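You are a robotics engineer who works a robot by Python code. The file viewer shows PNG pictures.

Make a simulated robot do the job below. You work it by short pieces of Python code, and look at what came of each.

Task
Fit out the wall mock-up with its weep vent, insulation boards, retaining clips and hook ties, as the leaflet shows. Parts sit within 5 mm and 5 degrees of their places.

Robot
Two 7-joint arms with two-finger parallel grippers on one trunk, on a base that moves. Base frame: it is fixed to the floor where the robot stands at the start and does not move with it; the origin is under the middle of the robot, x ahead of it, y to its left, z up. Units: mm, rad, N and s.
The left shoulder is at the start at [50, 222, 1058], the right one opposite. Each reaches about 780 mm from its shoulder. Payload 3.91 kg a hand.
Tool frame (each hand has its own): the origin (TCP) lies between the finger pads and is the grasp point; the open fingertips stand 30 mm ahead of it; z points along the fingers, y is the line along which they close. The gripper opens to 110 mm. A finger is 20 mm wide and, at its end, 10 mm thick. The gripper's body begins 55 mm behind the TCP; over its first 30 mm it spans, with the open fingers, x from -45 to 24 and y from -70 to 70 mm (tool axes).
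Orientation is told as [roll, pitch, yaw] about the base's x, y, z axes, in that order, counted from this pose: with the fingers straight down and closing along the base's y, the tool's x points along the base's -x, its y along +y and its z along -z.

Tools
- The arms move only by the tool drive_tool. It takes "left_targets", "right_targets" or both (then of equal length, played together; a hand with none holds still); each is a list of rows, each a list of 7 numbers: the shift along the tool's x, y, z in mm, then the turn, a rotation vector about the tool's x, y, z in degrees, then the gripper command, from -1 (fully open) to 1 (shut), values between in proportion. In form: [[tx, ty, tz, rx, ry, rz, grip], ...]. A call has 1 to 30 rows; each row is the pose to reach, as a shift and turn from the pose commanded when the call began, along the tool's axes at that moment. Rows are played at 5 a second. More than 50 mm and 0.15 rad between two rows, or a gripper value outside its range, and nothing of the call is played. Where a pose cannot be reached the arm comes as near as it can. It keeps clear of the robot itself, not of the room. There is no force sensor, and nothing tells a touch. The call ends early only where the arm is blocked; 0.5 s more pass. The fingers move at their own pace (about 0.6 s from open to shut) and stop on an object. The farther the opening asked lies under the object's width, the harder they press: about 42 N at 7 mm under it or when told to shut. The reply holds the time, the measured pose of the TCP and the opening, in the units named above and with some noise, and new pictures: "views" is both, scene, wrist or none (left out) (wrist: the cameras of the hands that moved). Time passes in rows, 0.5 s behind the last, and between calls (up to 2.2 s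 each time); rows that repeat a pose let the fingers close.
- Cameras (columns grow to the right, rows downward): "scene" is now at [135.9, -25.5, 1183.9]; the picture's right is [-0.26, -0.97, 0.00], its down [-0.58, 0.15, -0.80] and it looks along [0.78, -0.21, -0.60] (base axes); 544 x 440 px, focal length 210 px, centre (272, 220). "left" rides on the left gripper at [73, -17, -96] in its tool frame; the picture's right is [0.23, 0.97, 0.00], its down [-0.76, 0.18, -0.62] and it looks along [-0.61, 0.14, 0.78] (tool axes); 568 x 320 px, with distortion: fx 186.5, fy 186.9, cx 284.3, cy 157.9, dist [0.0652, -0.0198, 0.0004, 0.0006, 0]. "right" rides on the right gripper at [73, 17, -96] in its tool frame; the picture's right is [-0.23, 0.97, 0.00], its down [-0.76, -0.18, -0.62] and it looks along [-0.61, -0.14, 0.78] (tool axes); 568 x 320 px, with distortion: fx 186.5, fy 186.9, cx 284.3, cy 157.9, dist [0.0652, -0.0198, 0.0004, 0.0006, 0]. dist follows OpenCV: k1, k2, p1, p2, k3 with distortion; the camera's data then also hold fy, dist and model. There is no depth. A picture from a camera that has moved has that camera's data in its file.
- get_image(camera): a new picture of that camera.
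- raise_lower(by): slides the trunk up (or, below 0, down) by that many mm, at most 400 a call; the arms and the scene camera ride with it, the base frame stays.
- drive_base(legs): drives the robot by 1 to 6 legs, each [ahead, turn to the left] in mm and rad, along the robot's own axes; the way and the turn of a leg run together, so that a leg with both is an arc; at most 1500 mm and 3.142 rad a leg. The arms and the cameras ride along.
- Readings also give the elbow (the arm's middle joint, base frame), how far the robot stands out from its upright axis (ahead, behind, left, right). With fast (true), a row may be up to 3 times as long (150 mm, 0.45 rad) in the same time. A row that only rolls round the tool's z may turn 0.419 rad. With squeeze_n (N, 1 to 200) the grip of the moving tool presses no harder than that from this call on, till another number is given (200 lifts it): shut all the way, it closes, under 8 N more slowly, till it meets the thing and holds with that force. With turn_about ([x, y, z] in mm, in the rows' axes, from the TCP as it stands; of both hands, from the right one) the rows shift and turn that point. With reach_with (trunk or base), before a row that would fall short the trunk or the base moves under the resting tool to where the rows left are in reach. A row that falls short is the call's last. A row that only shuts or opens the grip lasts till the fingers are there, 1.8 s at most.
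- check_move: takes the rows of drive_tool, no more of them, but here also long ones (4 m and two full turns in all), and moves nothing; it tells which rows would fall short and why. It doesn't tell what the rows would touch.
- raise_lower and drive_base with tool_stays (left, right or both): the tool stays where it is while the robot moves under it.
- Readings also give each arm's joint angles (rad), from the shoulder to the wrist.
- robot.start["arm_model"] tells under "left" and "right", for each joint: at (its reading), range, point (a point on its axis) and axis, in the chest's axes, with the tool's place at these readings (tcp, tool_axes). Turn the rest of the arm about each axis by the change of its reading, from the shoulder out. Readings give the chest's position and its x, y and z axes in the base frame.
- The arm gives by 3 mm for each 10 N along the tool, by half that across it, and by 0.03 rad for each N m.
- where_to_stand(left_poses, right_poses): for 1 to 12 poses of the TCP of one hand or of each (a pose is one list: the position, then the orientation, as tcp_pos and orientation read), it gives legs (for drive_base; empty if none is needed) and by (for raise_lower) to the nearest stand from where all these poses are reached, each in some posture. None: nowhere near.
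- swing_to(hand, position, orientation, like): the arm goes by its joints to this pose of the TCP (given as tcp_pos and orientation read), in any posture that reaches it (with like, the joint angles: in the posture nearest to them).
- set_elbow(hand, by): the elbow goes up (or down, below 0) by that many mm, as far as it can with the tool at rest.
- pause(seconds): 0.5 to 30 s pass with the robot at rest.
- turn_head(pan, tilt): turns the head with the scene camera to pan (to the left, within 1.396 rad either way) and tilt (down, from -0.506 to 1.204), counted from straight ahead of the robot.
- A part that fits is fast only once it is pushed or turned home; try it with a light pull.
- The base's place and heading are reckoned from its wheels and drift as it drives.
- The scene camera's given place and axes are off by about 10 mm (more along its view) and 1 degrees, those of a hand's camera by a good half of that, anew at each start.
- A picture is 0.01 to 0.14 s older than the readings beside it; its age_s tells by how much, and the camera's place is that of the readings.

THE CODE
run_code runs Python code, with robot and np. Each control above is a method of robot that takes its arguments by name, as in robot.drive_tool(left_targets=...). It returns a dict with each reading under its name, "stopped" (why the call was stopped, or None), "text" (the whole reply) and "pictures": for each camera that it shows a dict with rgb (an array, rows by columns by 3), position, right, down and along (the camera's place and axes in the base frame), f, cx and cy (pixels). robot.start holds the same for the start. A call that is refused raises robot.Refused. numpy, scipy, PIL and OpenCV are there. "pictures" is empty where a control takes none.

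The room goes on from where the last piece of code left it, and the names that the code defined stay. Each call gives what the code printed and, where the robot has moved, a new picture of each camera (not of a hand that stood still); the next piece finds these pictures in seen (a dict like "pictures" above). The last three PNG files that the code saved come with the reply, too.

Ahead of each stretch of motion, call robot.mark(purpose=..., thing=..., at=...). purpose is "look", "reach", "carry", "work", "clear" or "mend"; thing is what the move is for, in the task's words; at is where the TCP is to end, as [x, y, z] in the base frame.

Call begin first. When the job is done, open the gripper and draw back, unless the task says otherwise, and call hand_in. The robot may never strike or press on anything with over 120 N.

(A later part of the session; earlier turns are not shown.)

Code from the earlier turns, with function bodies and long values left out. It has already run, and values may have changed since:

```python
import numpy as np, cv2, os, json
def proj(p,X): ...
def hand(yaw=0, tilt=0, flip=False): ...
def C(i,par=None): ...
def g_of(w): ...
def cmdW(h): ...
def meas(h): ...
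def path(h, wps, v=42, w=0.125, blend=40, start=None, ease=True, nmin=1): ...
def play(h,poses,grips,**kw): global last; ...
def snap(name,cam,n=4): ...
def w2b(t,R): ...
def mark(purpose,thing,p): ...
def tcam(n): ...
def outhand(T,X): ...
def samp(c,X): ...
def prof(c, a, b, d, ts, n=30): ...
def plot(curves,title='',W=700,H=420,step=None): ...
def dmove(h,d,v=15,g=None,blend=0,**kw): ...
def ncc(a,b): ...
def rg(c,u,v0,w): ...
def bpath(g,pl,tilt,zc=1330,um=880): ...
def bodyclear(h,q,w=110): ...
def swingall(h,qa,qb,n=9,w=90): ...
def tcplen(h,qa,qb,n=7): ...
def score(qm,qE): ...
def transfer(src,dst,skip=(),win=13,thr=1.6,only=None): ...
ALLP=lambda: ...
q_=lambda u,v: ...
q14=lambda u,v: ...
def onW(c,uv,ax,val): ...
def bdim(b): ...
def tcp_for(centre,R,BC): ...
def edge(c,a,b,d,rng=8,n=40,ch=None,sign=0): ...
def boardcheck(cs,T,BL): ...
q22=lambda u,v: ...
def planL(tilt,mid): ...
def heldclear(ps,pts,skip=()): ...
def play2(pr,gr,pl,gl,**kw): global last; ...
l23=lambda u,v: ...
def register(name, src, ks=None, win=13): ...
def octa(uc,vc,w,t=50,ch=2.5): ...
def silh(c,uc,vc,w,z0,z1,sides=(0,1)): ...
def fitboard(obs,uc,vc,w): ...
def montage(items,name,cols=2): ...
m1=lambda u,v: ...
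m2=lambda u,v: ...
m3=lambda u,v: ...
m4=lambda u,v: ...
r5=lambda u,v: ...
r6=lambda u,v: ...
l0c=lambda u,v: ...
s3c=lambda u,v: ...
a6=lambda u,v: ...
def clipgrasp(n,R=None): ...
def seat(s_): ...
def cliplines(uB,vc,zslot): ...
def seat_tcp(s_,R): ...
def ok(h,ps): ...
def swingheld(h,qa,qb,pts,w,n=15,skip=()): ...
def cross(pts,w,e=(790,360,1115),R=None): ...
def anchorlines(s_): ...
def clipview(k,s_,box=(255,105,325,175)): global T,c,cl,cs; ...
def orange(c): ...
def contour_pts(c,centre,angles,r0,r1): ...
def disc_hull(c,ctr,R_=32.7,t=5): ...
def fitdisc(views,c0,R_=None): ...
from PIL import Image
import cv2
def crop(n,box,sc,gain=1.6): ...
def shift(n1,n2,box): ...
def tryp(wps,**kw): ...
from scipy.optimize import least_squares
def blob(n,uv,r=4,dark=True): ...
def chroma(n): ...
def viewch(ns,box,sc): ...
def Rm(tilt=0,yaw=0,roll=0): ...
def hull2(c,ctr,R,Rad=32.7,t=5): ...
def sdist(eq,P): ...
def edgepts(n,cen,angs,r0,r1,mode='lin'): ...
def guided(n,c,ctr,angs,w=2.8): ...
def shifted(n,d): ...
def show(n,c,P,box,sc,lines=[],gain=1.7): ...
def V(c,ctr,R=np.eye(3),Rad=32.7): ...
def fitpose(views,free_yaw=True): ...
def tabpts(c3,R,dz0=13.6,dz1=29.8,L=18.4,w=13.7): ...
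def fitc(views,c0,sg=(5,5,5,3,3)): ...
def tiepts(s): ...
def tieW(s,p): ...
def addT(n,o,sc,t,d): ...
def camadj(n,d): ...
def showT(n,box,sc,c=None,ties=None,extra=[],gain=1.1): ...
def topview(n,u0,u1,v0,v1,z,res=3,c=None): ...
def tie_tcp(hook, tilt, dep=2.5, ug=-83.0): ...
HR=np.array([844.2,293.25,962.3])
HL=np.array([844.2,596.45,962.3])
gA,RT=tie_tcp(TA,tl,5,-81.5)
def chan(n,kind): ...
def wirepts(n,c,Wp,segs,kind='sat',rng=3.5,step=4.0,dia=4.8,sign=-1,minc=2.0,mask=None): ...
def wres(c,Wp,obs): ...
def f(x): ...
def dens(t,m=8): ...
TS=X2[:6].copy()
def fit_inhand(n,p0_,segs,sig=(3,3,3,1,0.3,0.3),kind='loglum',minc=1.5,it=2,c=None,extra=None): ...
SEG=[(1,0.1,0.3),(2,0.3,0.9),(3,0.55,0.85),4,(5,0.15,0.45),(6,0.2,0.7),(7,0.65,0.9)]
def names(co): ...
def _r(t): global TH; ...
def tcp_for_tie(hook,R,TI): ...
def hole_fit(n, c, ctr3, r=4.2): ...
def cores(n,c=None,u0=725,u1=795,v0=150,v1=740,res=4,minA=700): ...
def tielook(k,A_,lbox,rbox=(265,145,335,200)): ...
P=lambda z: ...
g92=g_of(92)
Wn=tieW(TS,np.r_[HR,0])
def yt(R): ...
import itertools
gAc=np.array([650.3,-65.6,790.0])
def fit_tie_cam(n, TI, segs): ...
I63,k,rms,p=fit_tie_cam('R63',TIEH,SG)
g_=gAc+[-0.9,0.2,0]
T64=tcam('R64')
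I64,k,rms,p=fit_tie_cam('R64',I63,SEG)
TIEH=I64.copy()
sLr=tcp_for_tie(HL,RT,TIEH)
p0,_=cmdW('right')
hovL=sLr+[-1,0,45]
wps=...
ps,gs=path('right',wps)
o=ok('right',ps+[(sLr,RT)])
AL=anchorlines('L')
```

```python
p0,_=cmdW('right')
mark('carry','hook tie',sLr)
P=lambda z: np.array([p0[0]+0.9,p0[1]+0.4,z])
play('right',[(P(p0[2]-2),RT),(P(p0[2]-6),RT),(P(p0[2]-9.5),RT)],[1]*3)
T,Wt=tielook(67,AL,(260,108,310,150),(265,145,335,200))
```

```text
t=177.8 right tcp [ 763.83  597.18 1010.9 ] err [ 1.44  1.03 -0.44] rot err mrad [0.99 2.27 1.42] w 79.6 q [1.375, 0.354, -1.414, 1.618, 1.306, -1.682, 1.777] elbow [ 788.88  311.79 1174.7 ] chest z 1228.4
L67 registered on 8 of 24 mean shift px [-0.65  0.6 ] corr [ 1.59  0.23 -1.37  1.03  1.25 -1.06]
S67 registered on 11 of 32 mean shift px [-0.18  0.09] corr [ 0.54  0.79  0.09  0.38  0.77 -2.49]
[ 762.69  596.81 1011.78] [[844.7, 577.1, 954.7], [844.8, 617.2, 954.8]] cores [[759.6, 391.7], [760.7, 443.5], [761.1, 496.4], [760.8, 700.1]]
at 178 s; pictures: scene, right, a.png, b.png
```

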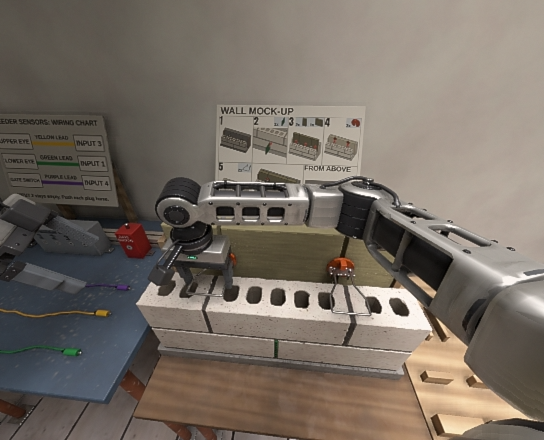

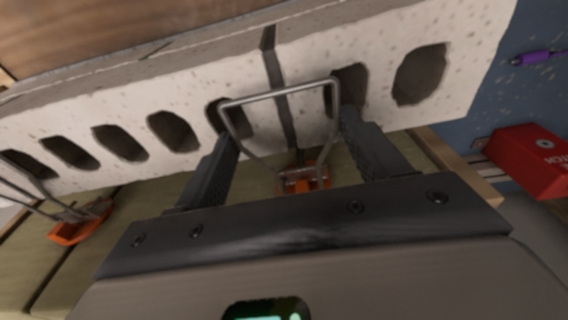

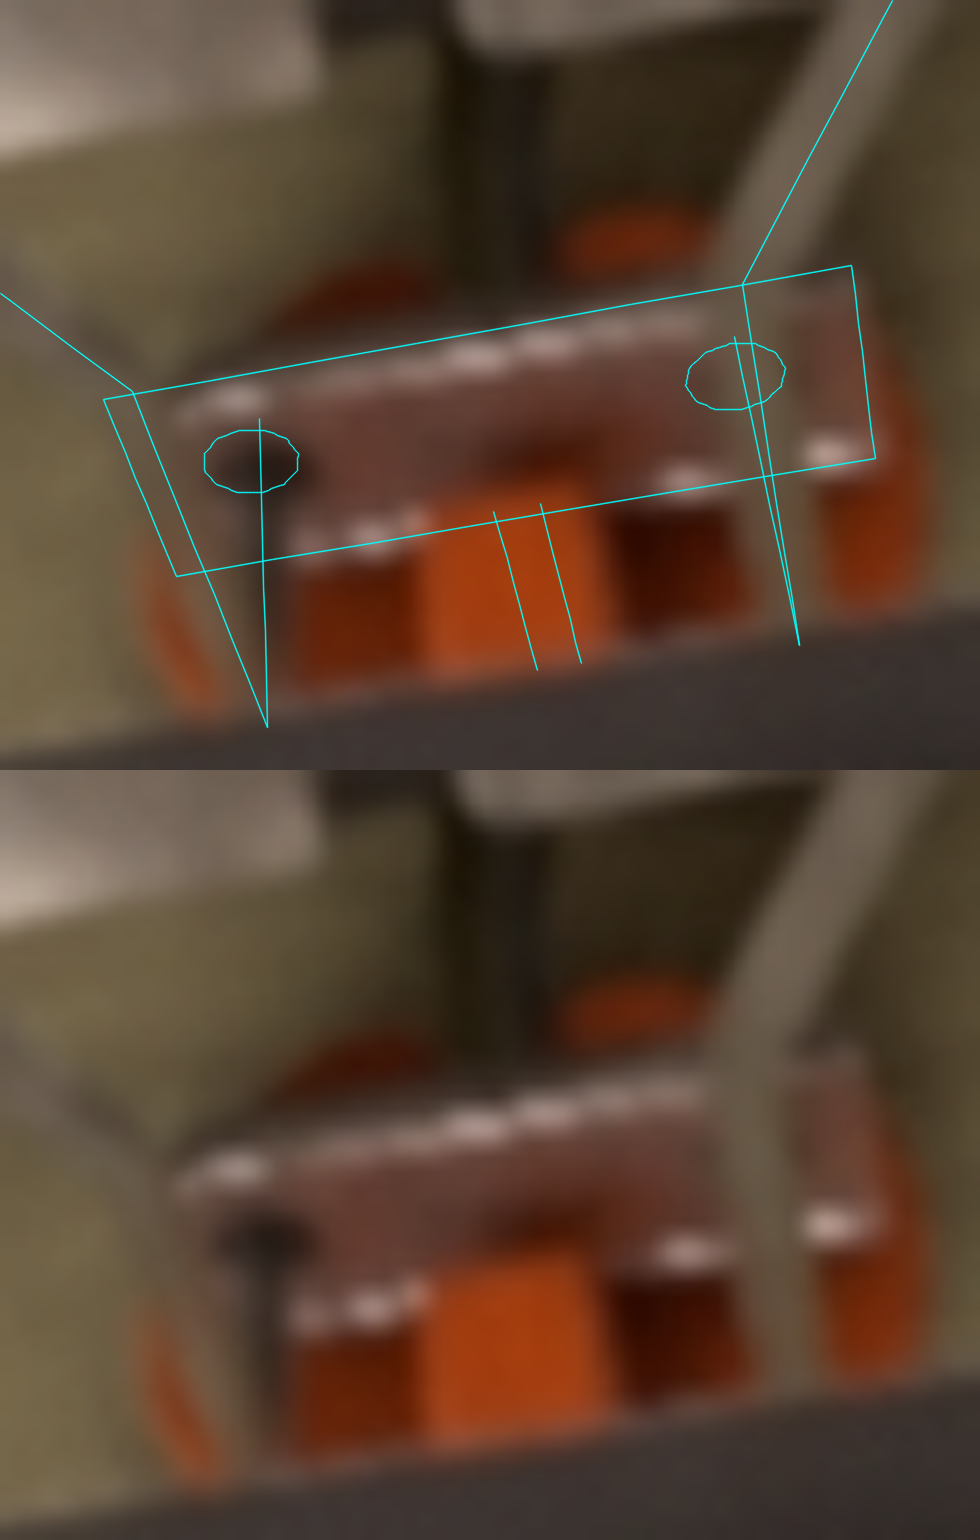

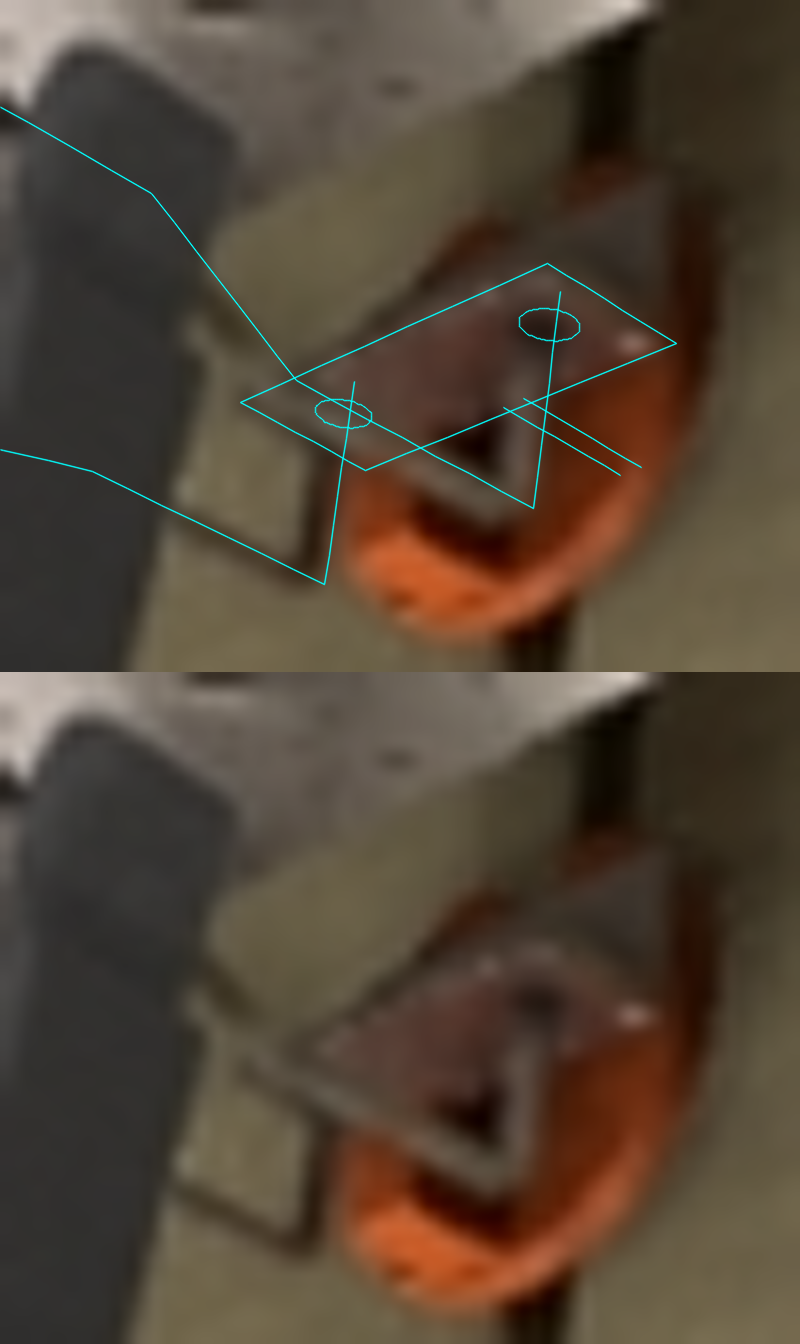

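```python
mark('carry','hook tie',sLr)
play('right',[(P(z),RT) for z in (1005,998,992,988,984.5)],[1]*5)
T,Wt=tielook(68,AL,(260,108,310,150),(255,145,345,200))
Image.fromarray(showT('R68',(170,50,400,210),6,ties=[Wt],gain=1.2)).save('a.png')
```

```text
t=179.1 right tcp [763.86 597.91 987.5 ] err [1.47 1.76 3.  ] rot err mrad [-1.   -1.73  0.25] w 79.6 q [1.335, 0.349, -1.438, 1.599, 1.265, -1.648, 1.768] elbow [ 788.44  311.89 1163.2 ] chest z 1230.1
L68 registered on 8 of 24 mean shift px [-1.92  0.65] corr [ 2.69  0.51 -2.18  2.07  0.28  1.21]
S68 registered on 10 of 32 mean shift px [0.1  0.25] corr [ 1.25  0.32  0.16  0.8   1.51 -1.22]
[764.88 597.72 988.08] [[847.1, 577.5, 931.5], [847.3, 617.6, 931.4]] cores [[760.8, 392.9], [761.8, 444.8], [762.2, 497.6], [761.8, 699.9]]
at 179 s; pictures: scene, right, b.png, a.png
```

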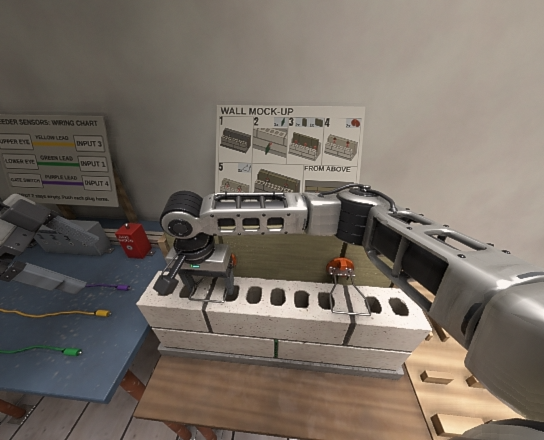

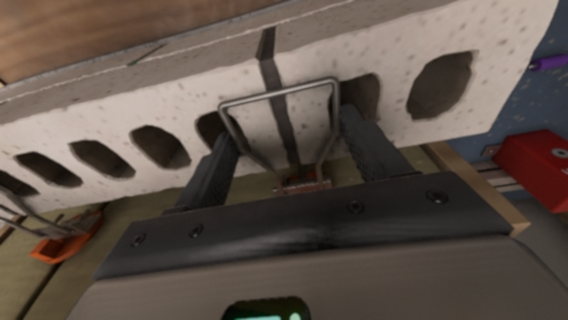

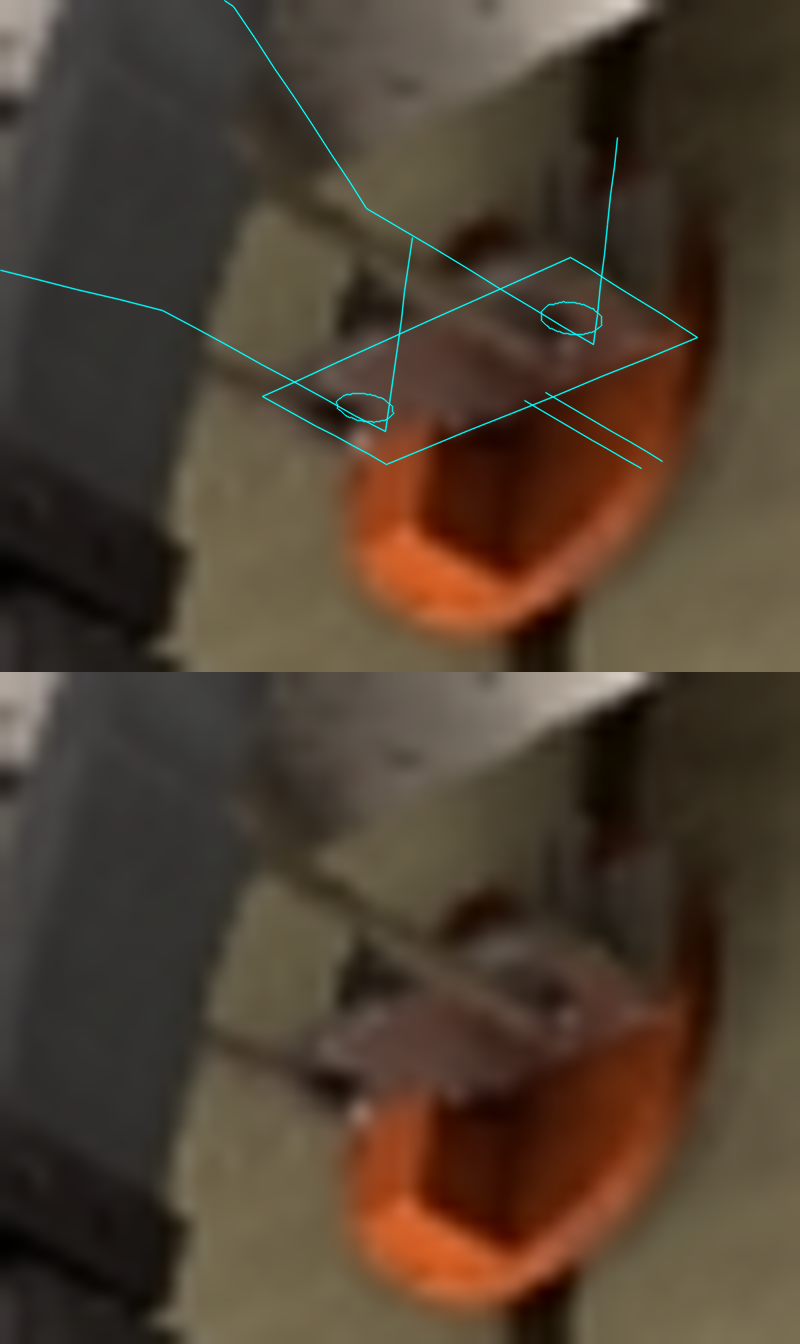

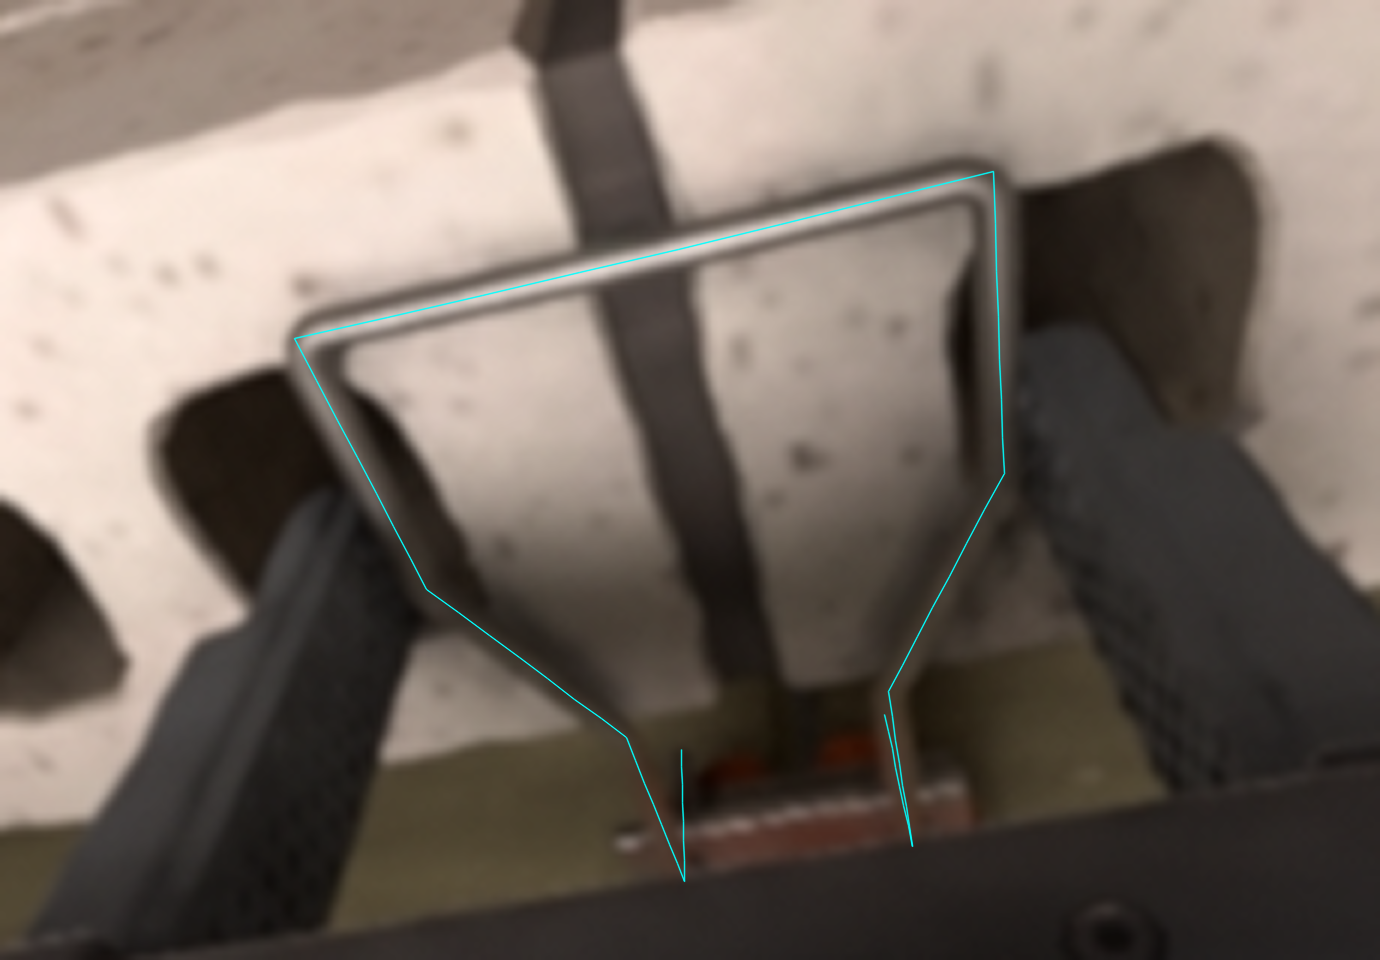

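```python
mark('clear','hook tie',P(1035))
play('right',[(P(987),RT),(P(987.5),RT),(P(988),RT),(P(996),RT),(P(1014),RT),(P(1035),RT)],[1,g92,g92,g92,g92,g92])
snap('R69','right'); snap('L69','left'); snap('S69','scene'); register('L69','L23'); register('S69','S16')
print(tcam('R69')[0],cores('R69')[0][:,:2].round(1).tolist())
WnL=tieW(TS,np.r_[HL,0])
Image.fromarray(showT('R69',(190,45,390,200),6,ties=[WnL],extra=AL,gain=1.3)).save('a.png')
Image.fromarray(crop('R69',(0,0,568,260),3,1.3)).save('b.png')
Image.fromarray(crop('L69',(200,60,330,180),8,1.2)).save('c.png')
```

```text
t=180.9 right tcp [ 761.21  596.94 1036.1 ] err [-1.18  0.79  1.1 ] rot err mrad [-2.99 -1.73  0.07] w 91.7 q [1.407, 0.34, -1.374, 1.618, 1.335, -1.742, 1.782] elbow [ 790.37  314.11 1188.1 ] chest z 1229.0
L69 registered on 8 of 24 mean shift px [-0.9  -0.88] corr [ 2.85 -0.11  0.08  0.39 -0.16 -1.52]
S69 registered on 13 of 32 mean shift px [-0.14  0.37] corr [ 0.43  1.26  0.07 -0.08  0.61 -3.42]
[ 762.12  598.14 1035.49] [[759.3, 393.5], [760.5, 445.0], [760.9, 497.4], [761.0, 698.7]]
at 181 s; pictures: scene, right, a.png, b.png, c.png
```

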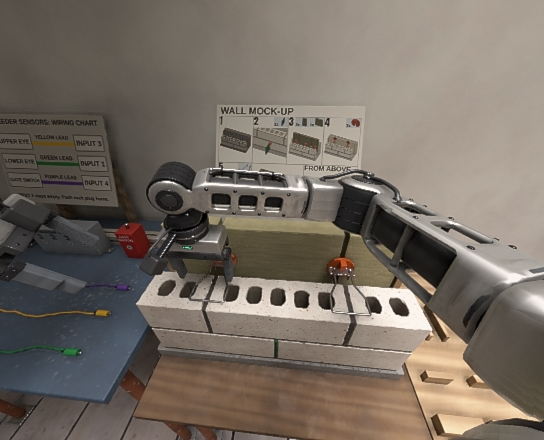

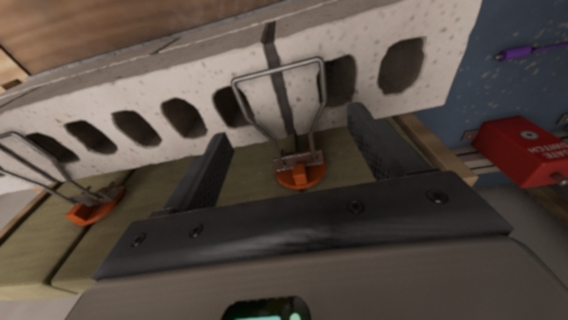

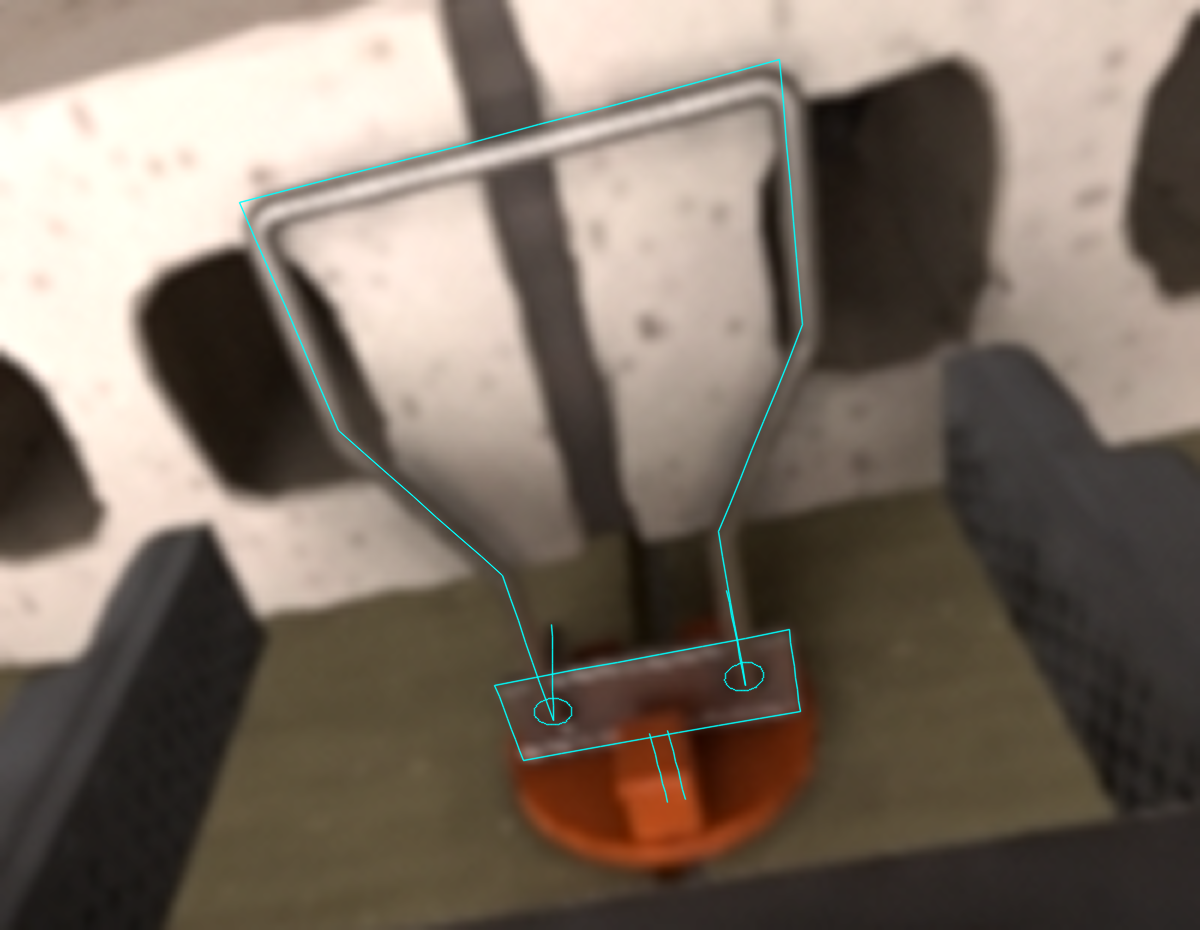

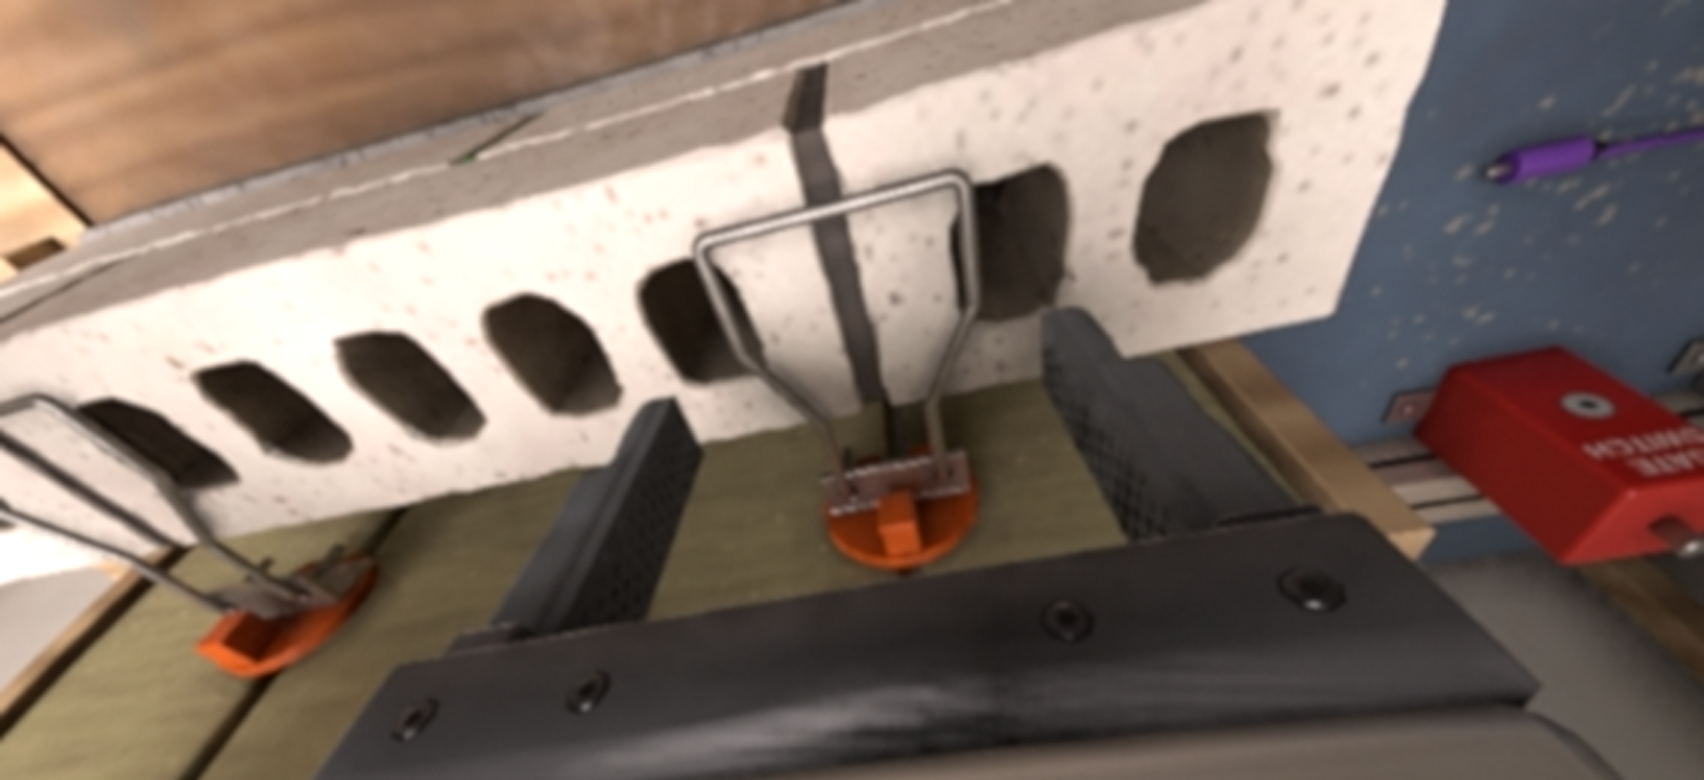

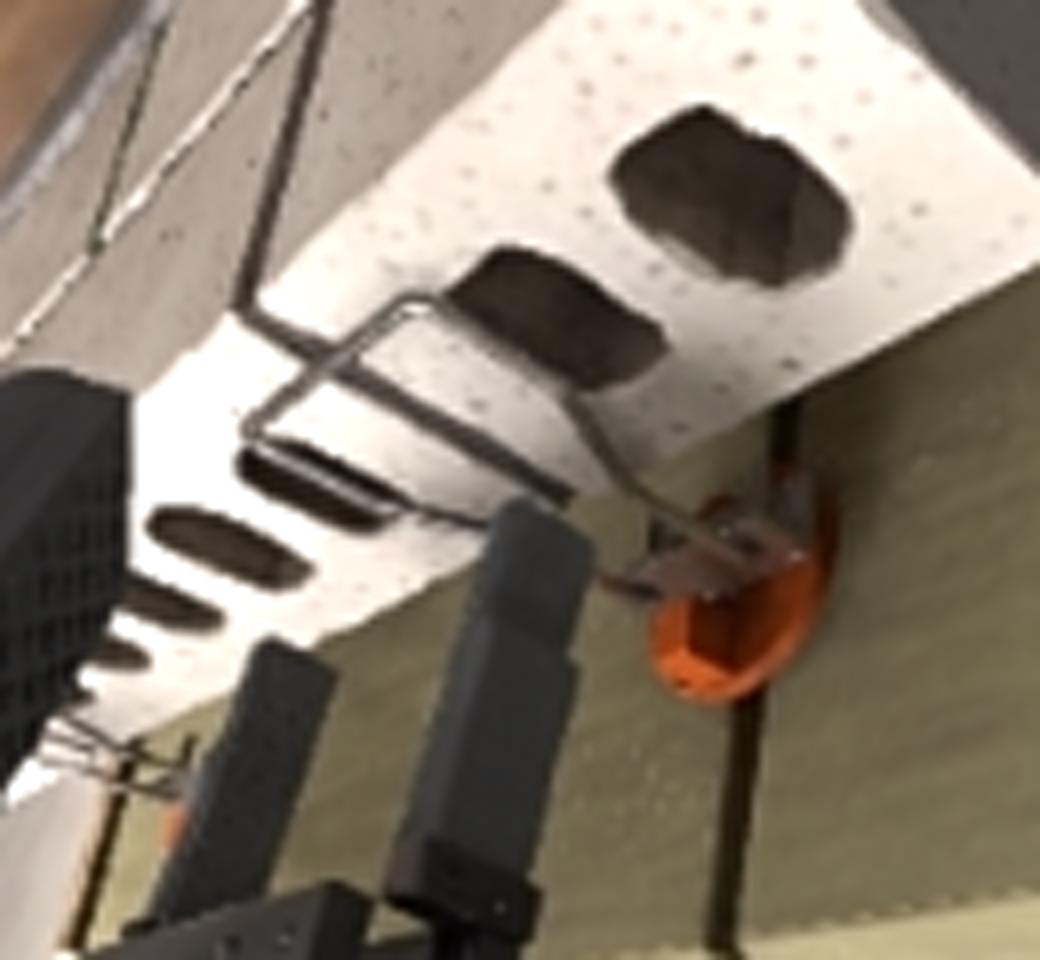

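```python
done=False
for e,tl_ in [((690,545,1160),12),((700,560,1160),8),((710,580,1150),5)]:
    e=np.array(e,float); ps,gs=path('right',[(e,hand(0,tl_),-1.0)],v=32)
    o=ok('right',ps); print(e,o)
    if o[0]:
        mark('clear','hook tie',e); play('right',ps,gs); done=True; break
snap('R70','right'); snap('L70','left'); snap('S70','scene'); register('L70','L23'); register('S70','S16')
print(meas('left')[0],meas('right')[0])
Image.fromarray(crop('S70',(120,190,450,400),4,1.0)).save('a.png')
Image.fromarray(crop('R70',(0,0,568,260),3,1.2)).save('b.png')
Image.fromarray(crop('L70',(130,20,400,220),5,1.1)).save('c.png')
```

```text
[ 690.  545. 1160.] (True, '')
t=182.7 right tcp [ 689.75  545.83 1160.8 ] err [-0.25  0.83  0.8 ] rot err mrad [-0.98 -0.56 -1.87] w 109.8 q [1.862, 0.407, -1.478, 1.967, 1.717, -1.766, 2.107] elbow [ 787.85  293.5  1311.6 ] chest z 1233.6
L70 registered on 10 of 24 mean shift px [-0.92 -0.83] corr [ 3.05 -0.29  0.27  0.79  0.6  -1.25]
S70 registered on 13 of 32 mean shift px [0.19 0.12] corr [ 0.45  0.69  0.2  -0.07  0.59 -0.62]
[ 700.49  790.91 1114.  ] [ 689.75  545.83 1160.8 ]
at 183 s; pictures: scene, right, a.png, b.png, c.png
```

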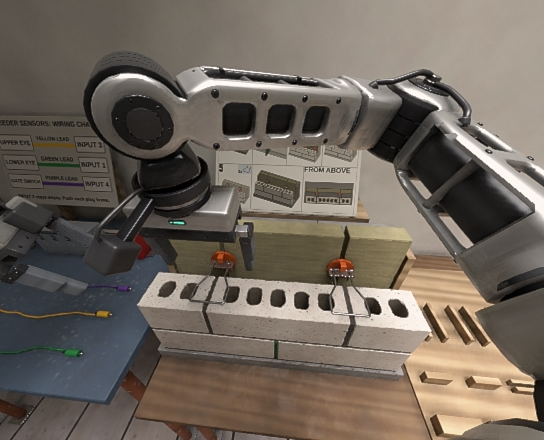

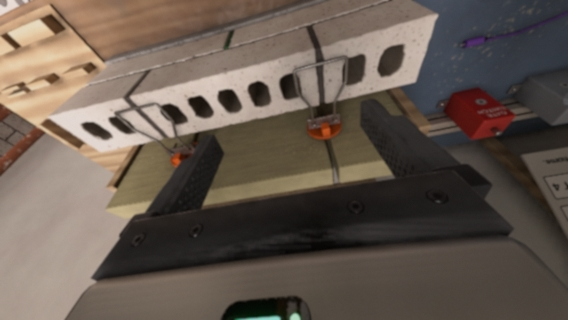

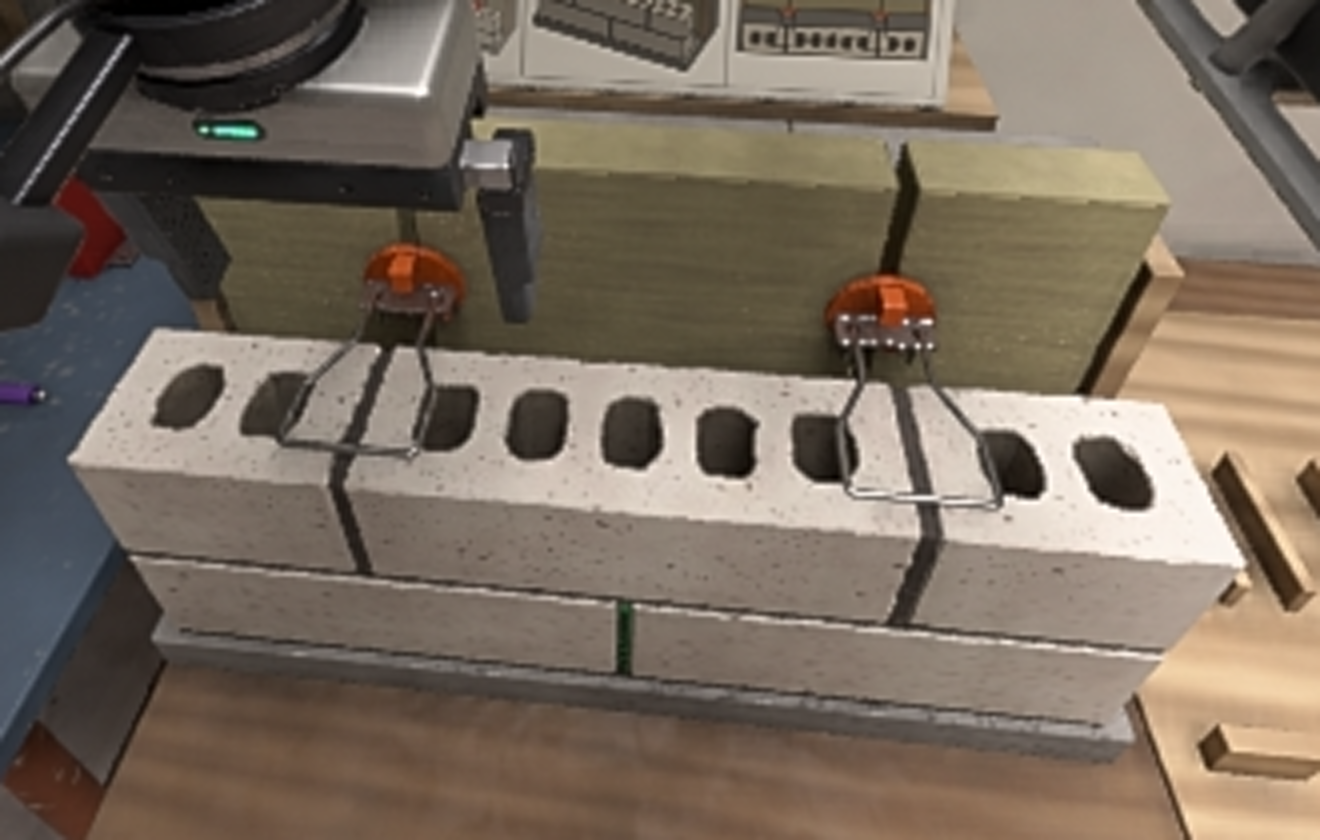

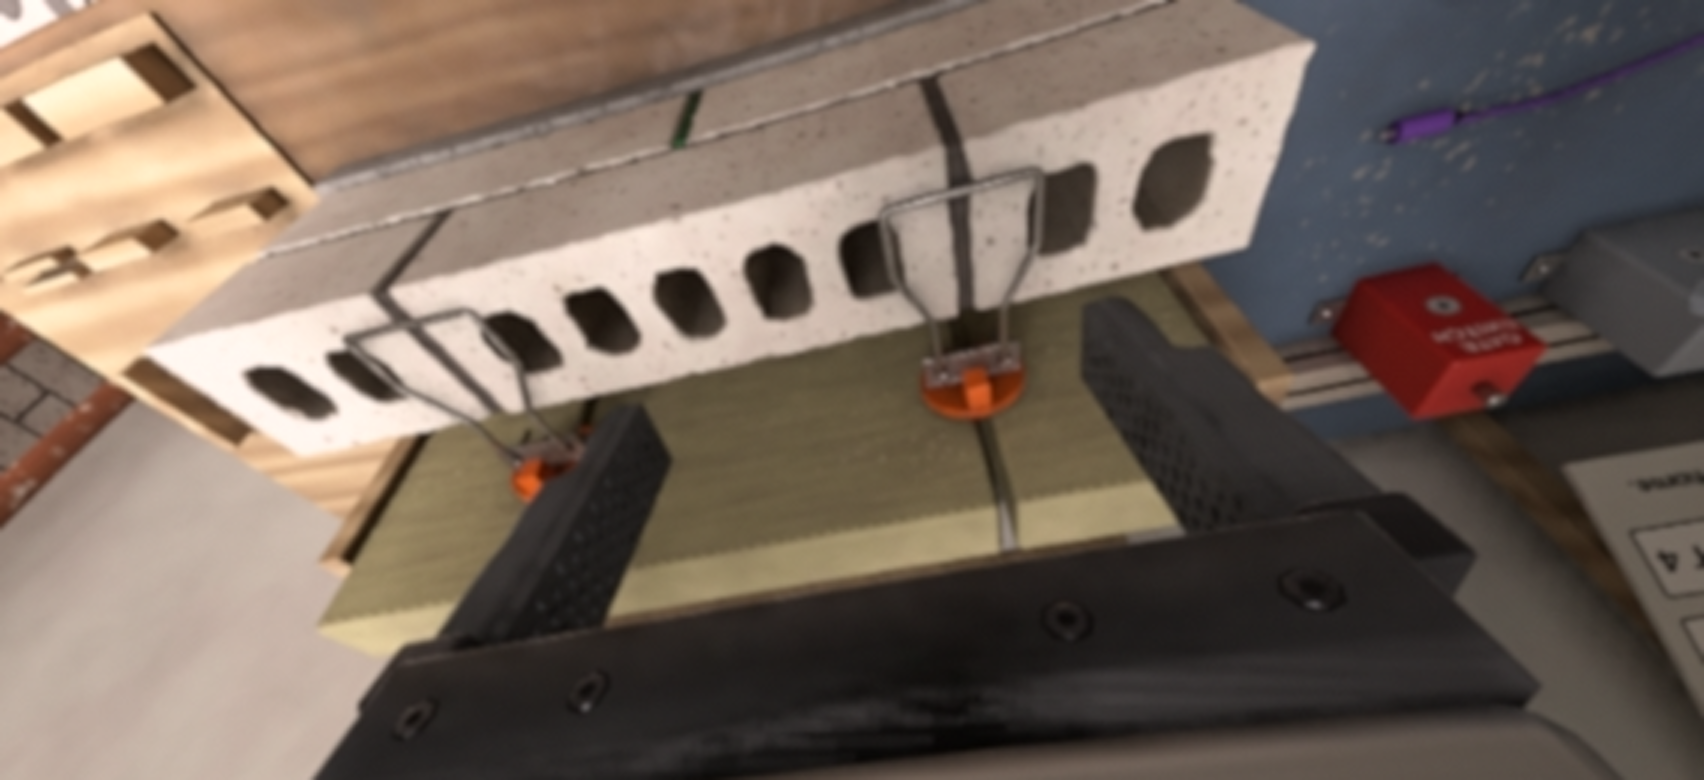

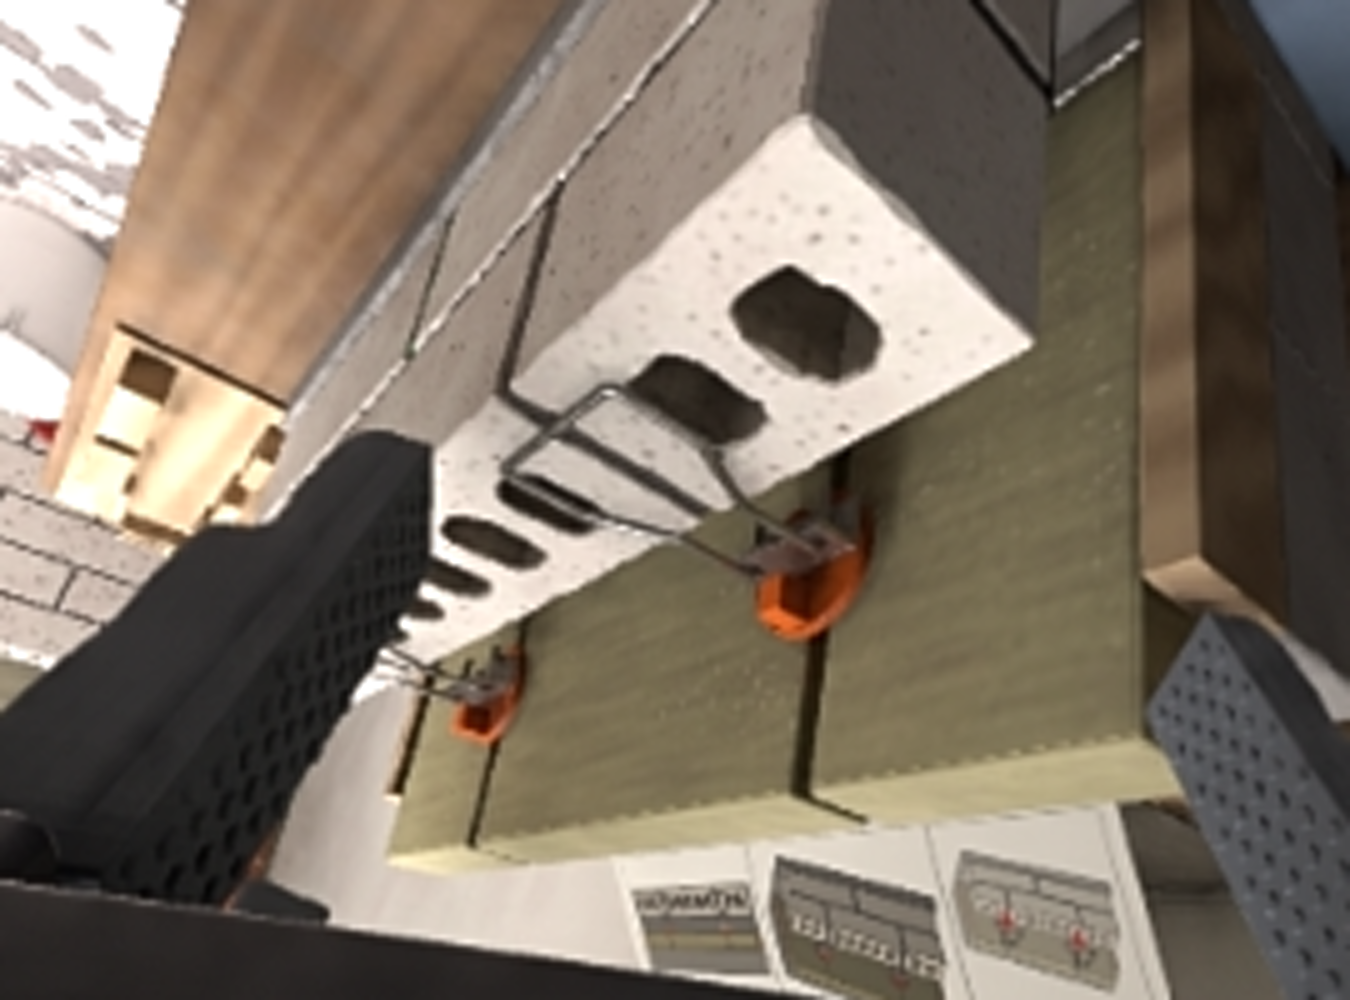

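```python
# ties, relative to the brick cores / holes
for n,H_,nm in [('R61',HR,'right tie'),('R69',HL,'left tie')]:
    p,ob,rms=fit_inhand(n,np.r_[H_+[1.5,0.8,0],0,0,0],[(2,0.2,0.8),3,4,5,(6,0.2,0.8)],sig=(3,3,2,2,2,2),it=3,minc=1.0)
    co=cores(n)[0]; print(nm,'offset from place (u,v,z,yaw,pitch,roll)',(p-np.r_[H_,0,0,0]).round(1),len(ob),round(rms,2),'camera u bias',round(co[:,0].mean()-759.0,1))
# clips
for n,c2,nm in [('R61',np.array([860.5,293.1,954.5]),'right clip'),('R69',np.array([860.5,596.6,954.5]),'left clip')]:
    Pp=guided(n,C(n),c2,list(range(-10,185,6)),w=3.0)
    print(nm,fitc([(C(n),Pp,1)],c2,sg=(5,5,1,2,3)).round(1))
# boards and vent: change since they were measured
def rel(n1,n2,box,ref): return (shift(n1,n2,box)-shift(n1,n2,ref)).round(2)
print('boards L cam',[rel('L45','L70',b_,(270,60,345,100)).tolist() for b_ in [(280,165,310,182),(335,150,362,172),(207,178,235,194)]])
print('boards S cam',[rel('S46','S70',b_,(235,285,315,312)).tolist() for b_ in [(335,222,360,250),(395,222,415,250)]],'vent',rel('S17','S70',(265,335,290,362),(235,285,315,312)))
im,f_=topview('L70',700,880,250,760,959.9,2); 
Image.fromarray(np.vstack([showT('S70',(160,235,420,375),5,ties=[Wn,WnL],extra=[],gain=1.0)])).save('a.png')
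```

```text
right tie offset from place (u,v,z,yaw,pitch,roll) [ -0.2  -0.4  -0.   -3.9   1.4 -11.7] 31 0.26 camera u bias 0.6
left tie offset from place (u,v,z,yaw,pitch,roll) [ -0.4  -2.1  -2.1  -5.7   4.1 -14. ] 34 0.96 camera u bias 1.4
right clip [861.2 293.4 954.7   0.6  -0.9   0.9]
left clip [860.9 596.3 954.5   0.5  -0.5   0.8]
Traceback (most recent call last):
  File "code157", line 11, in <module>
    print('boards L cam',[rel('L45','L70',b_,(270,60,345,100)).tolist() for b_ in [(280,165,310,182),(335,150,362,172),(207,178,235,194)]])
                          ~~~^^^^^^^^^^^^^^^^^^^^^^^^^^^^^^^^^
  File "code157", line 10, in rel
    def rel(n1,n2,box,ref): return (shift(n1,n2,box)-shift(n1,n2,ref)).round(2)
                                    ~~~~~^^^^^^^^^^^
  File "code101", line 16, in shift
    cc,w=cv2.findTransformECC(t,b,w,cv2.MOTION_TRANSLATION,(3,100,1e-6),None,1)
         ~~~~~~~~~~~~~~~~~~~~^^^^^^^^^^^^^^^^^^^^^^^^^^^^^^^^^^^^^^^^^^^^^^^^^^
cv2.error: OpenCV(4.12.0) /io/opencv/modules/video/src/ecc.cpp:589: error: (-7:Iterations do not converge) The algorithm stopped before its convergence. The correlation is going to be minimized. Images may be uncorrelated or non-overlapped in function 'findTransformECC'
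at 183 s; pictures: none, as the robot has not moved
```

```python
REFC=np.array([[758.6,190.1],[759.0,242.2],[759.7,340.3],[758.3,392.9],[759.2,444.35],[759.5,496.7],[759.6,548.6],[759.0,646.9],[759.3,699.0]])
def cam_on_cores(n):
    c=C(n); co=cores(n)[0]; P2=[];X3=[]
    for u,v,_ in co:
        k=np.argmin(abs(REFC[:,1]-v))
        if k in (0,3,4,5,8): P2.append(proj(c,np.array([[u,v,959.9]]))[0]); X3.append([*REFC[k],959.9])
    if len(P2)<2: return c
    s=least_squares(lambda d:np.r_[(proj(camadj(n,d),np.array(X3))-np.array(P2)).ravel()/0.3,d[:3]/1.5,d[3:]/0.25],np.zeros(6)); return camadj(n,s.x)
CC={n:cam_on_cores(n) for n in ['R61','R65','R69','R70','S70','S62','L70','L62']}
out=[]
for H_,nm,vs in [(HR,'right',['R61','R70','S70','S62','R65']),(HL,'left',['R69','R70','S70','L70'])]:
    p=np.r_[H_,0,0,0]
    for it in range(2):
        ob={n:wirepts(n,CC[n],tieW(TS,p),[(2,0.15,0.6),(4,0.1,0.38),(4,0.62,0.9),(6,0.4,0.85)],kind='loglum',minc=1.5,rng=2.0,step=3) for n in vs}
        s=least_squares(lambda y:np.concatenate([wres(CC[n],tieW(TS,y),ob[n])/0.5 for n in vs]+[(y-np.r_[H_,0,0,0])/10]),p,loss='cauchy'); p=s.x
    print(nm,'offset (u,v,z,yaw,pitch,roll)',(p-np.r_[H_,0,0,0]).round(1),{n:len(o) for n,o in ob.items()},'median px',np.median(abs(s.fun))/2)
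    row=[]
    for n in vs[:4]:
        uv=proj(CC[n],tieW(TS,np.r_[H_,0])); m=(uv.min(0)+uv.max(0))/2; h=int((uv.max(0)-uv.min(0)).max()/2+8); m=np.maximum(m,h).astype(int)
        row.append(cv2.resize(showT(n,(m[0]-h,m[1]-h,m[0]+h,m[1]+h),8,c=CC[n],ties=[tieW(TS,np.r_[H_,0])],gain=1.1),(420,420),interpolation=cv2.INTER_AREA))
    out.append(np.hstack(row))
Image.fromarray(np.vstack(out)).save('a.png')
def tr(n1,n2,box,ref):
    try: return rel(n1,n2,box,ref).tolist()
    except Exception: return None
print('boards S',[tr('S46','S70',b_,(235,285,315,312)) for b_ in [(335,222,360,250),(395,222,415,250)]],'vent',tr('S17','S70',(265,335,290,362),(235,285,315,312)))
print('boards L',[tr('L46','L70',b_,(275,65,345,100)) for b_ in [(280,165,310,182),(335,150,362,172),(207,178,235,194)]])
```

```text
right offset (u,v,z,yaw,pitch,roll) [ 0.4  0.  -0.5  0.3 -0.4  1.3] {'R61': 27, 'R70': 28, 'S70': 28, 'S62': 28, 'R65': 12} median px 0.09125979724013474
left offset (u,v,z,yaw,pitch,roll) [ 0.5  0.6 -1.1  0.2  0.8  1.2] {'R69': 27, 'R70': 24, 'S70': 27, 'L70': 28} median px 0.09755179530380809
boards S [[0.12, -0.28], [0.14, -0.13]] vent [-0.08, -0.26]
boards L [[-0.05, -0.02], [0.02, -0.07], [0.27, 0.1]]
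at 183 s; pictures: a.png
```

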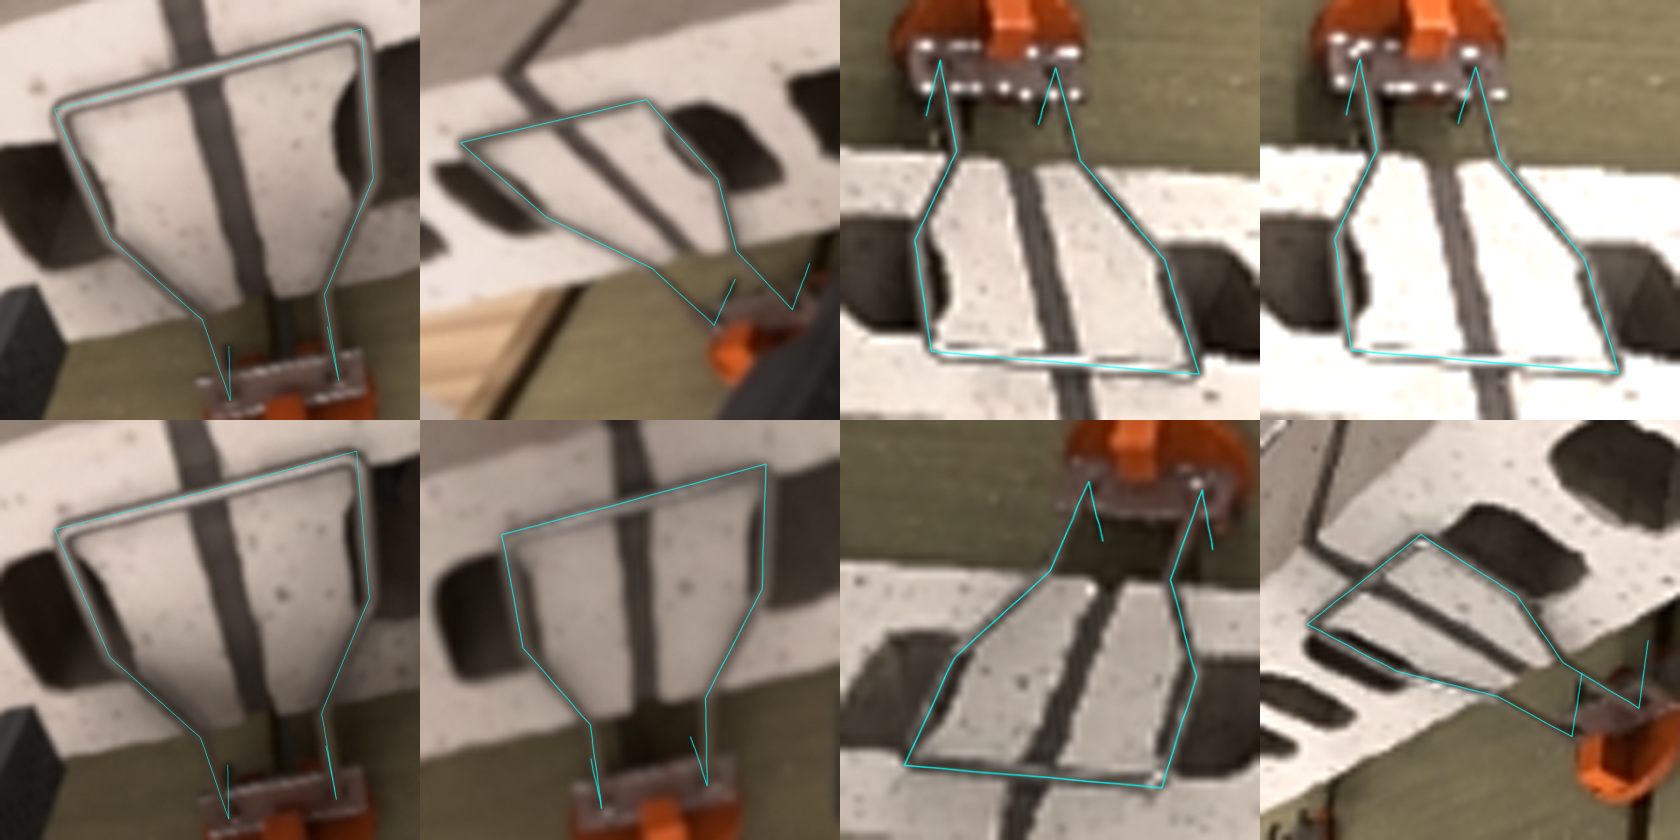

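Request:
hand_in()

```text
Handed in.
```

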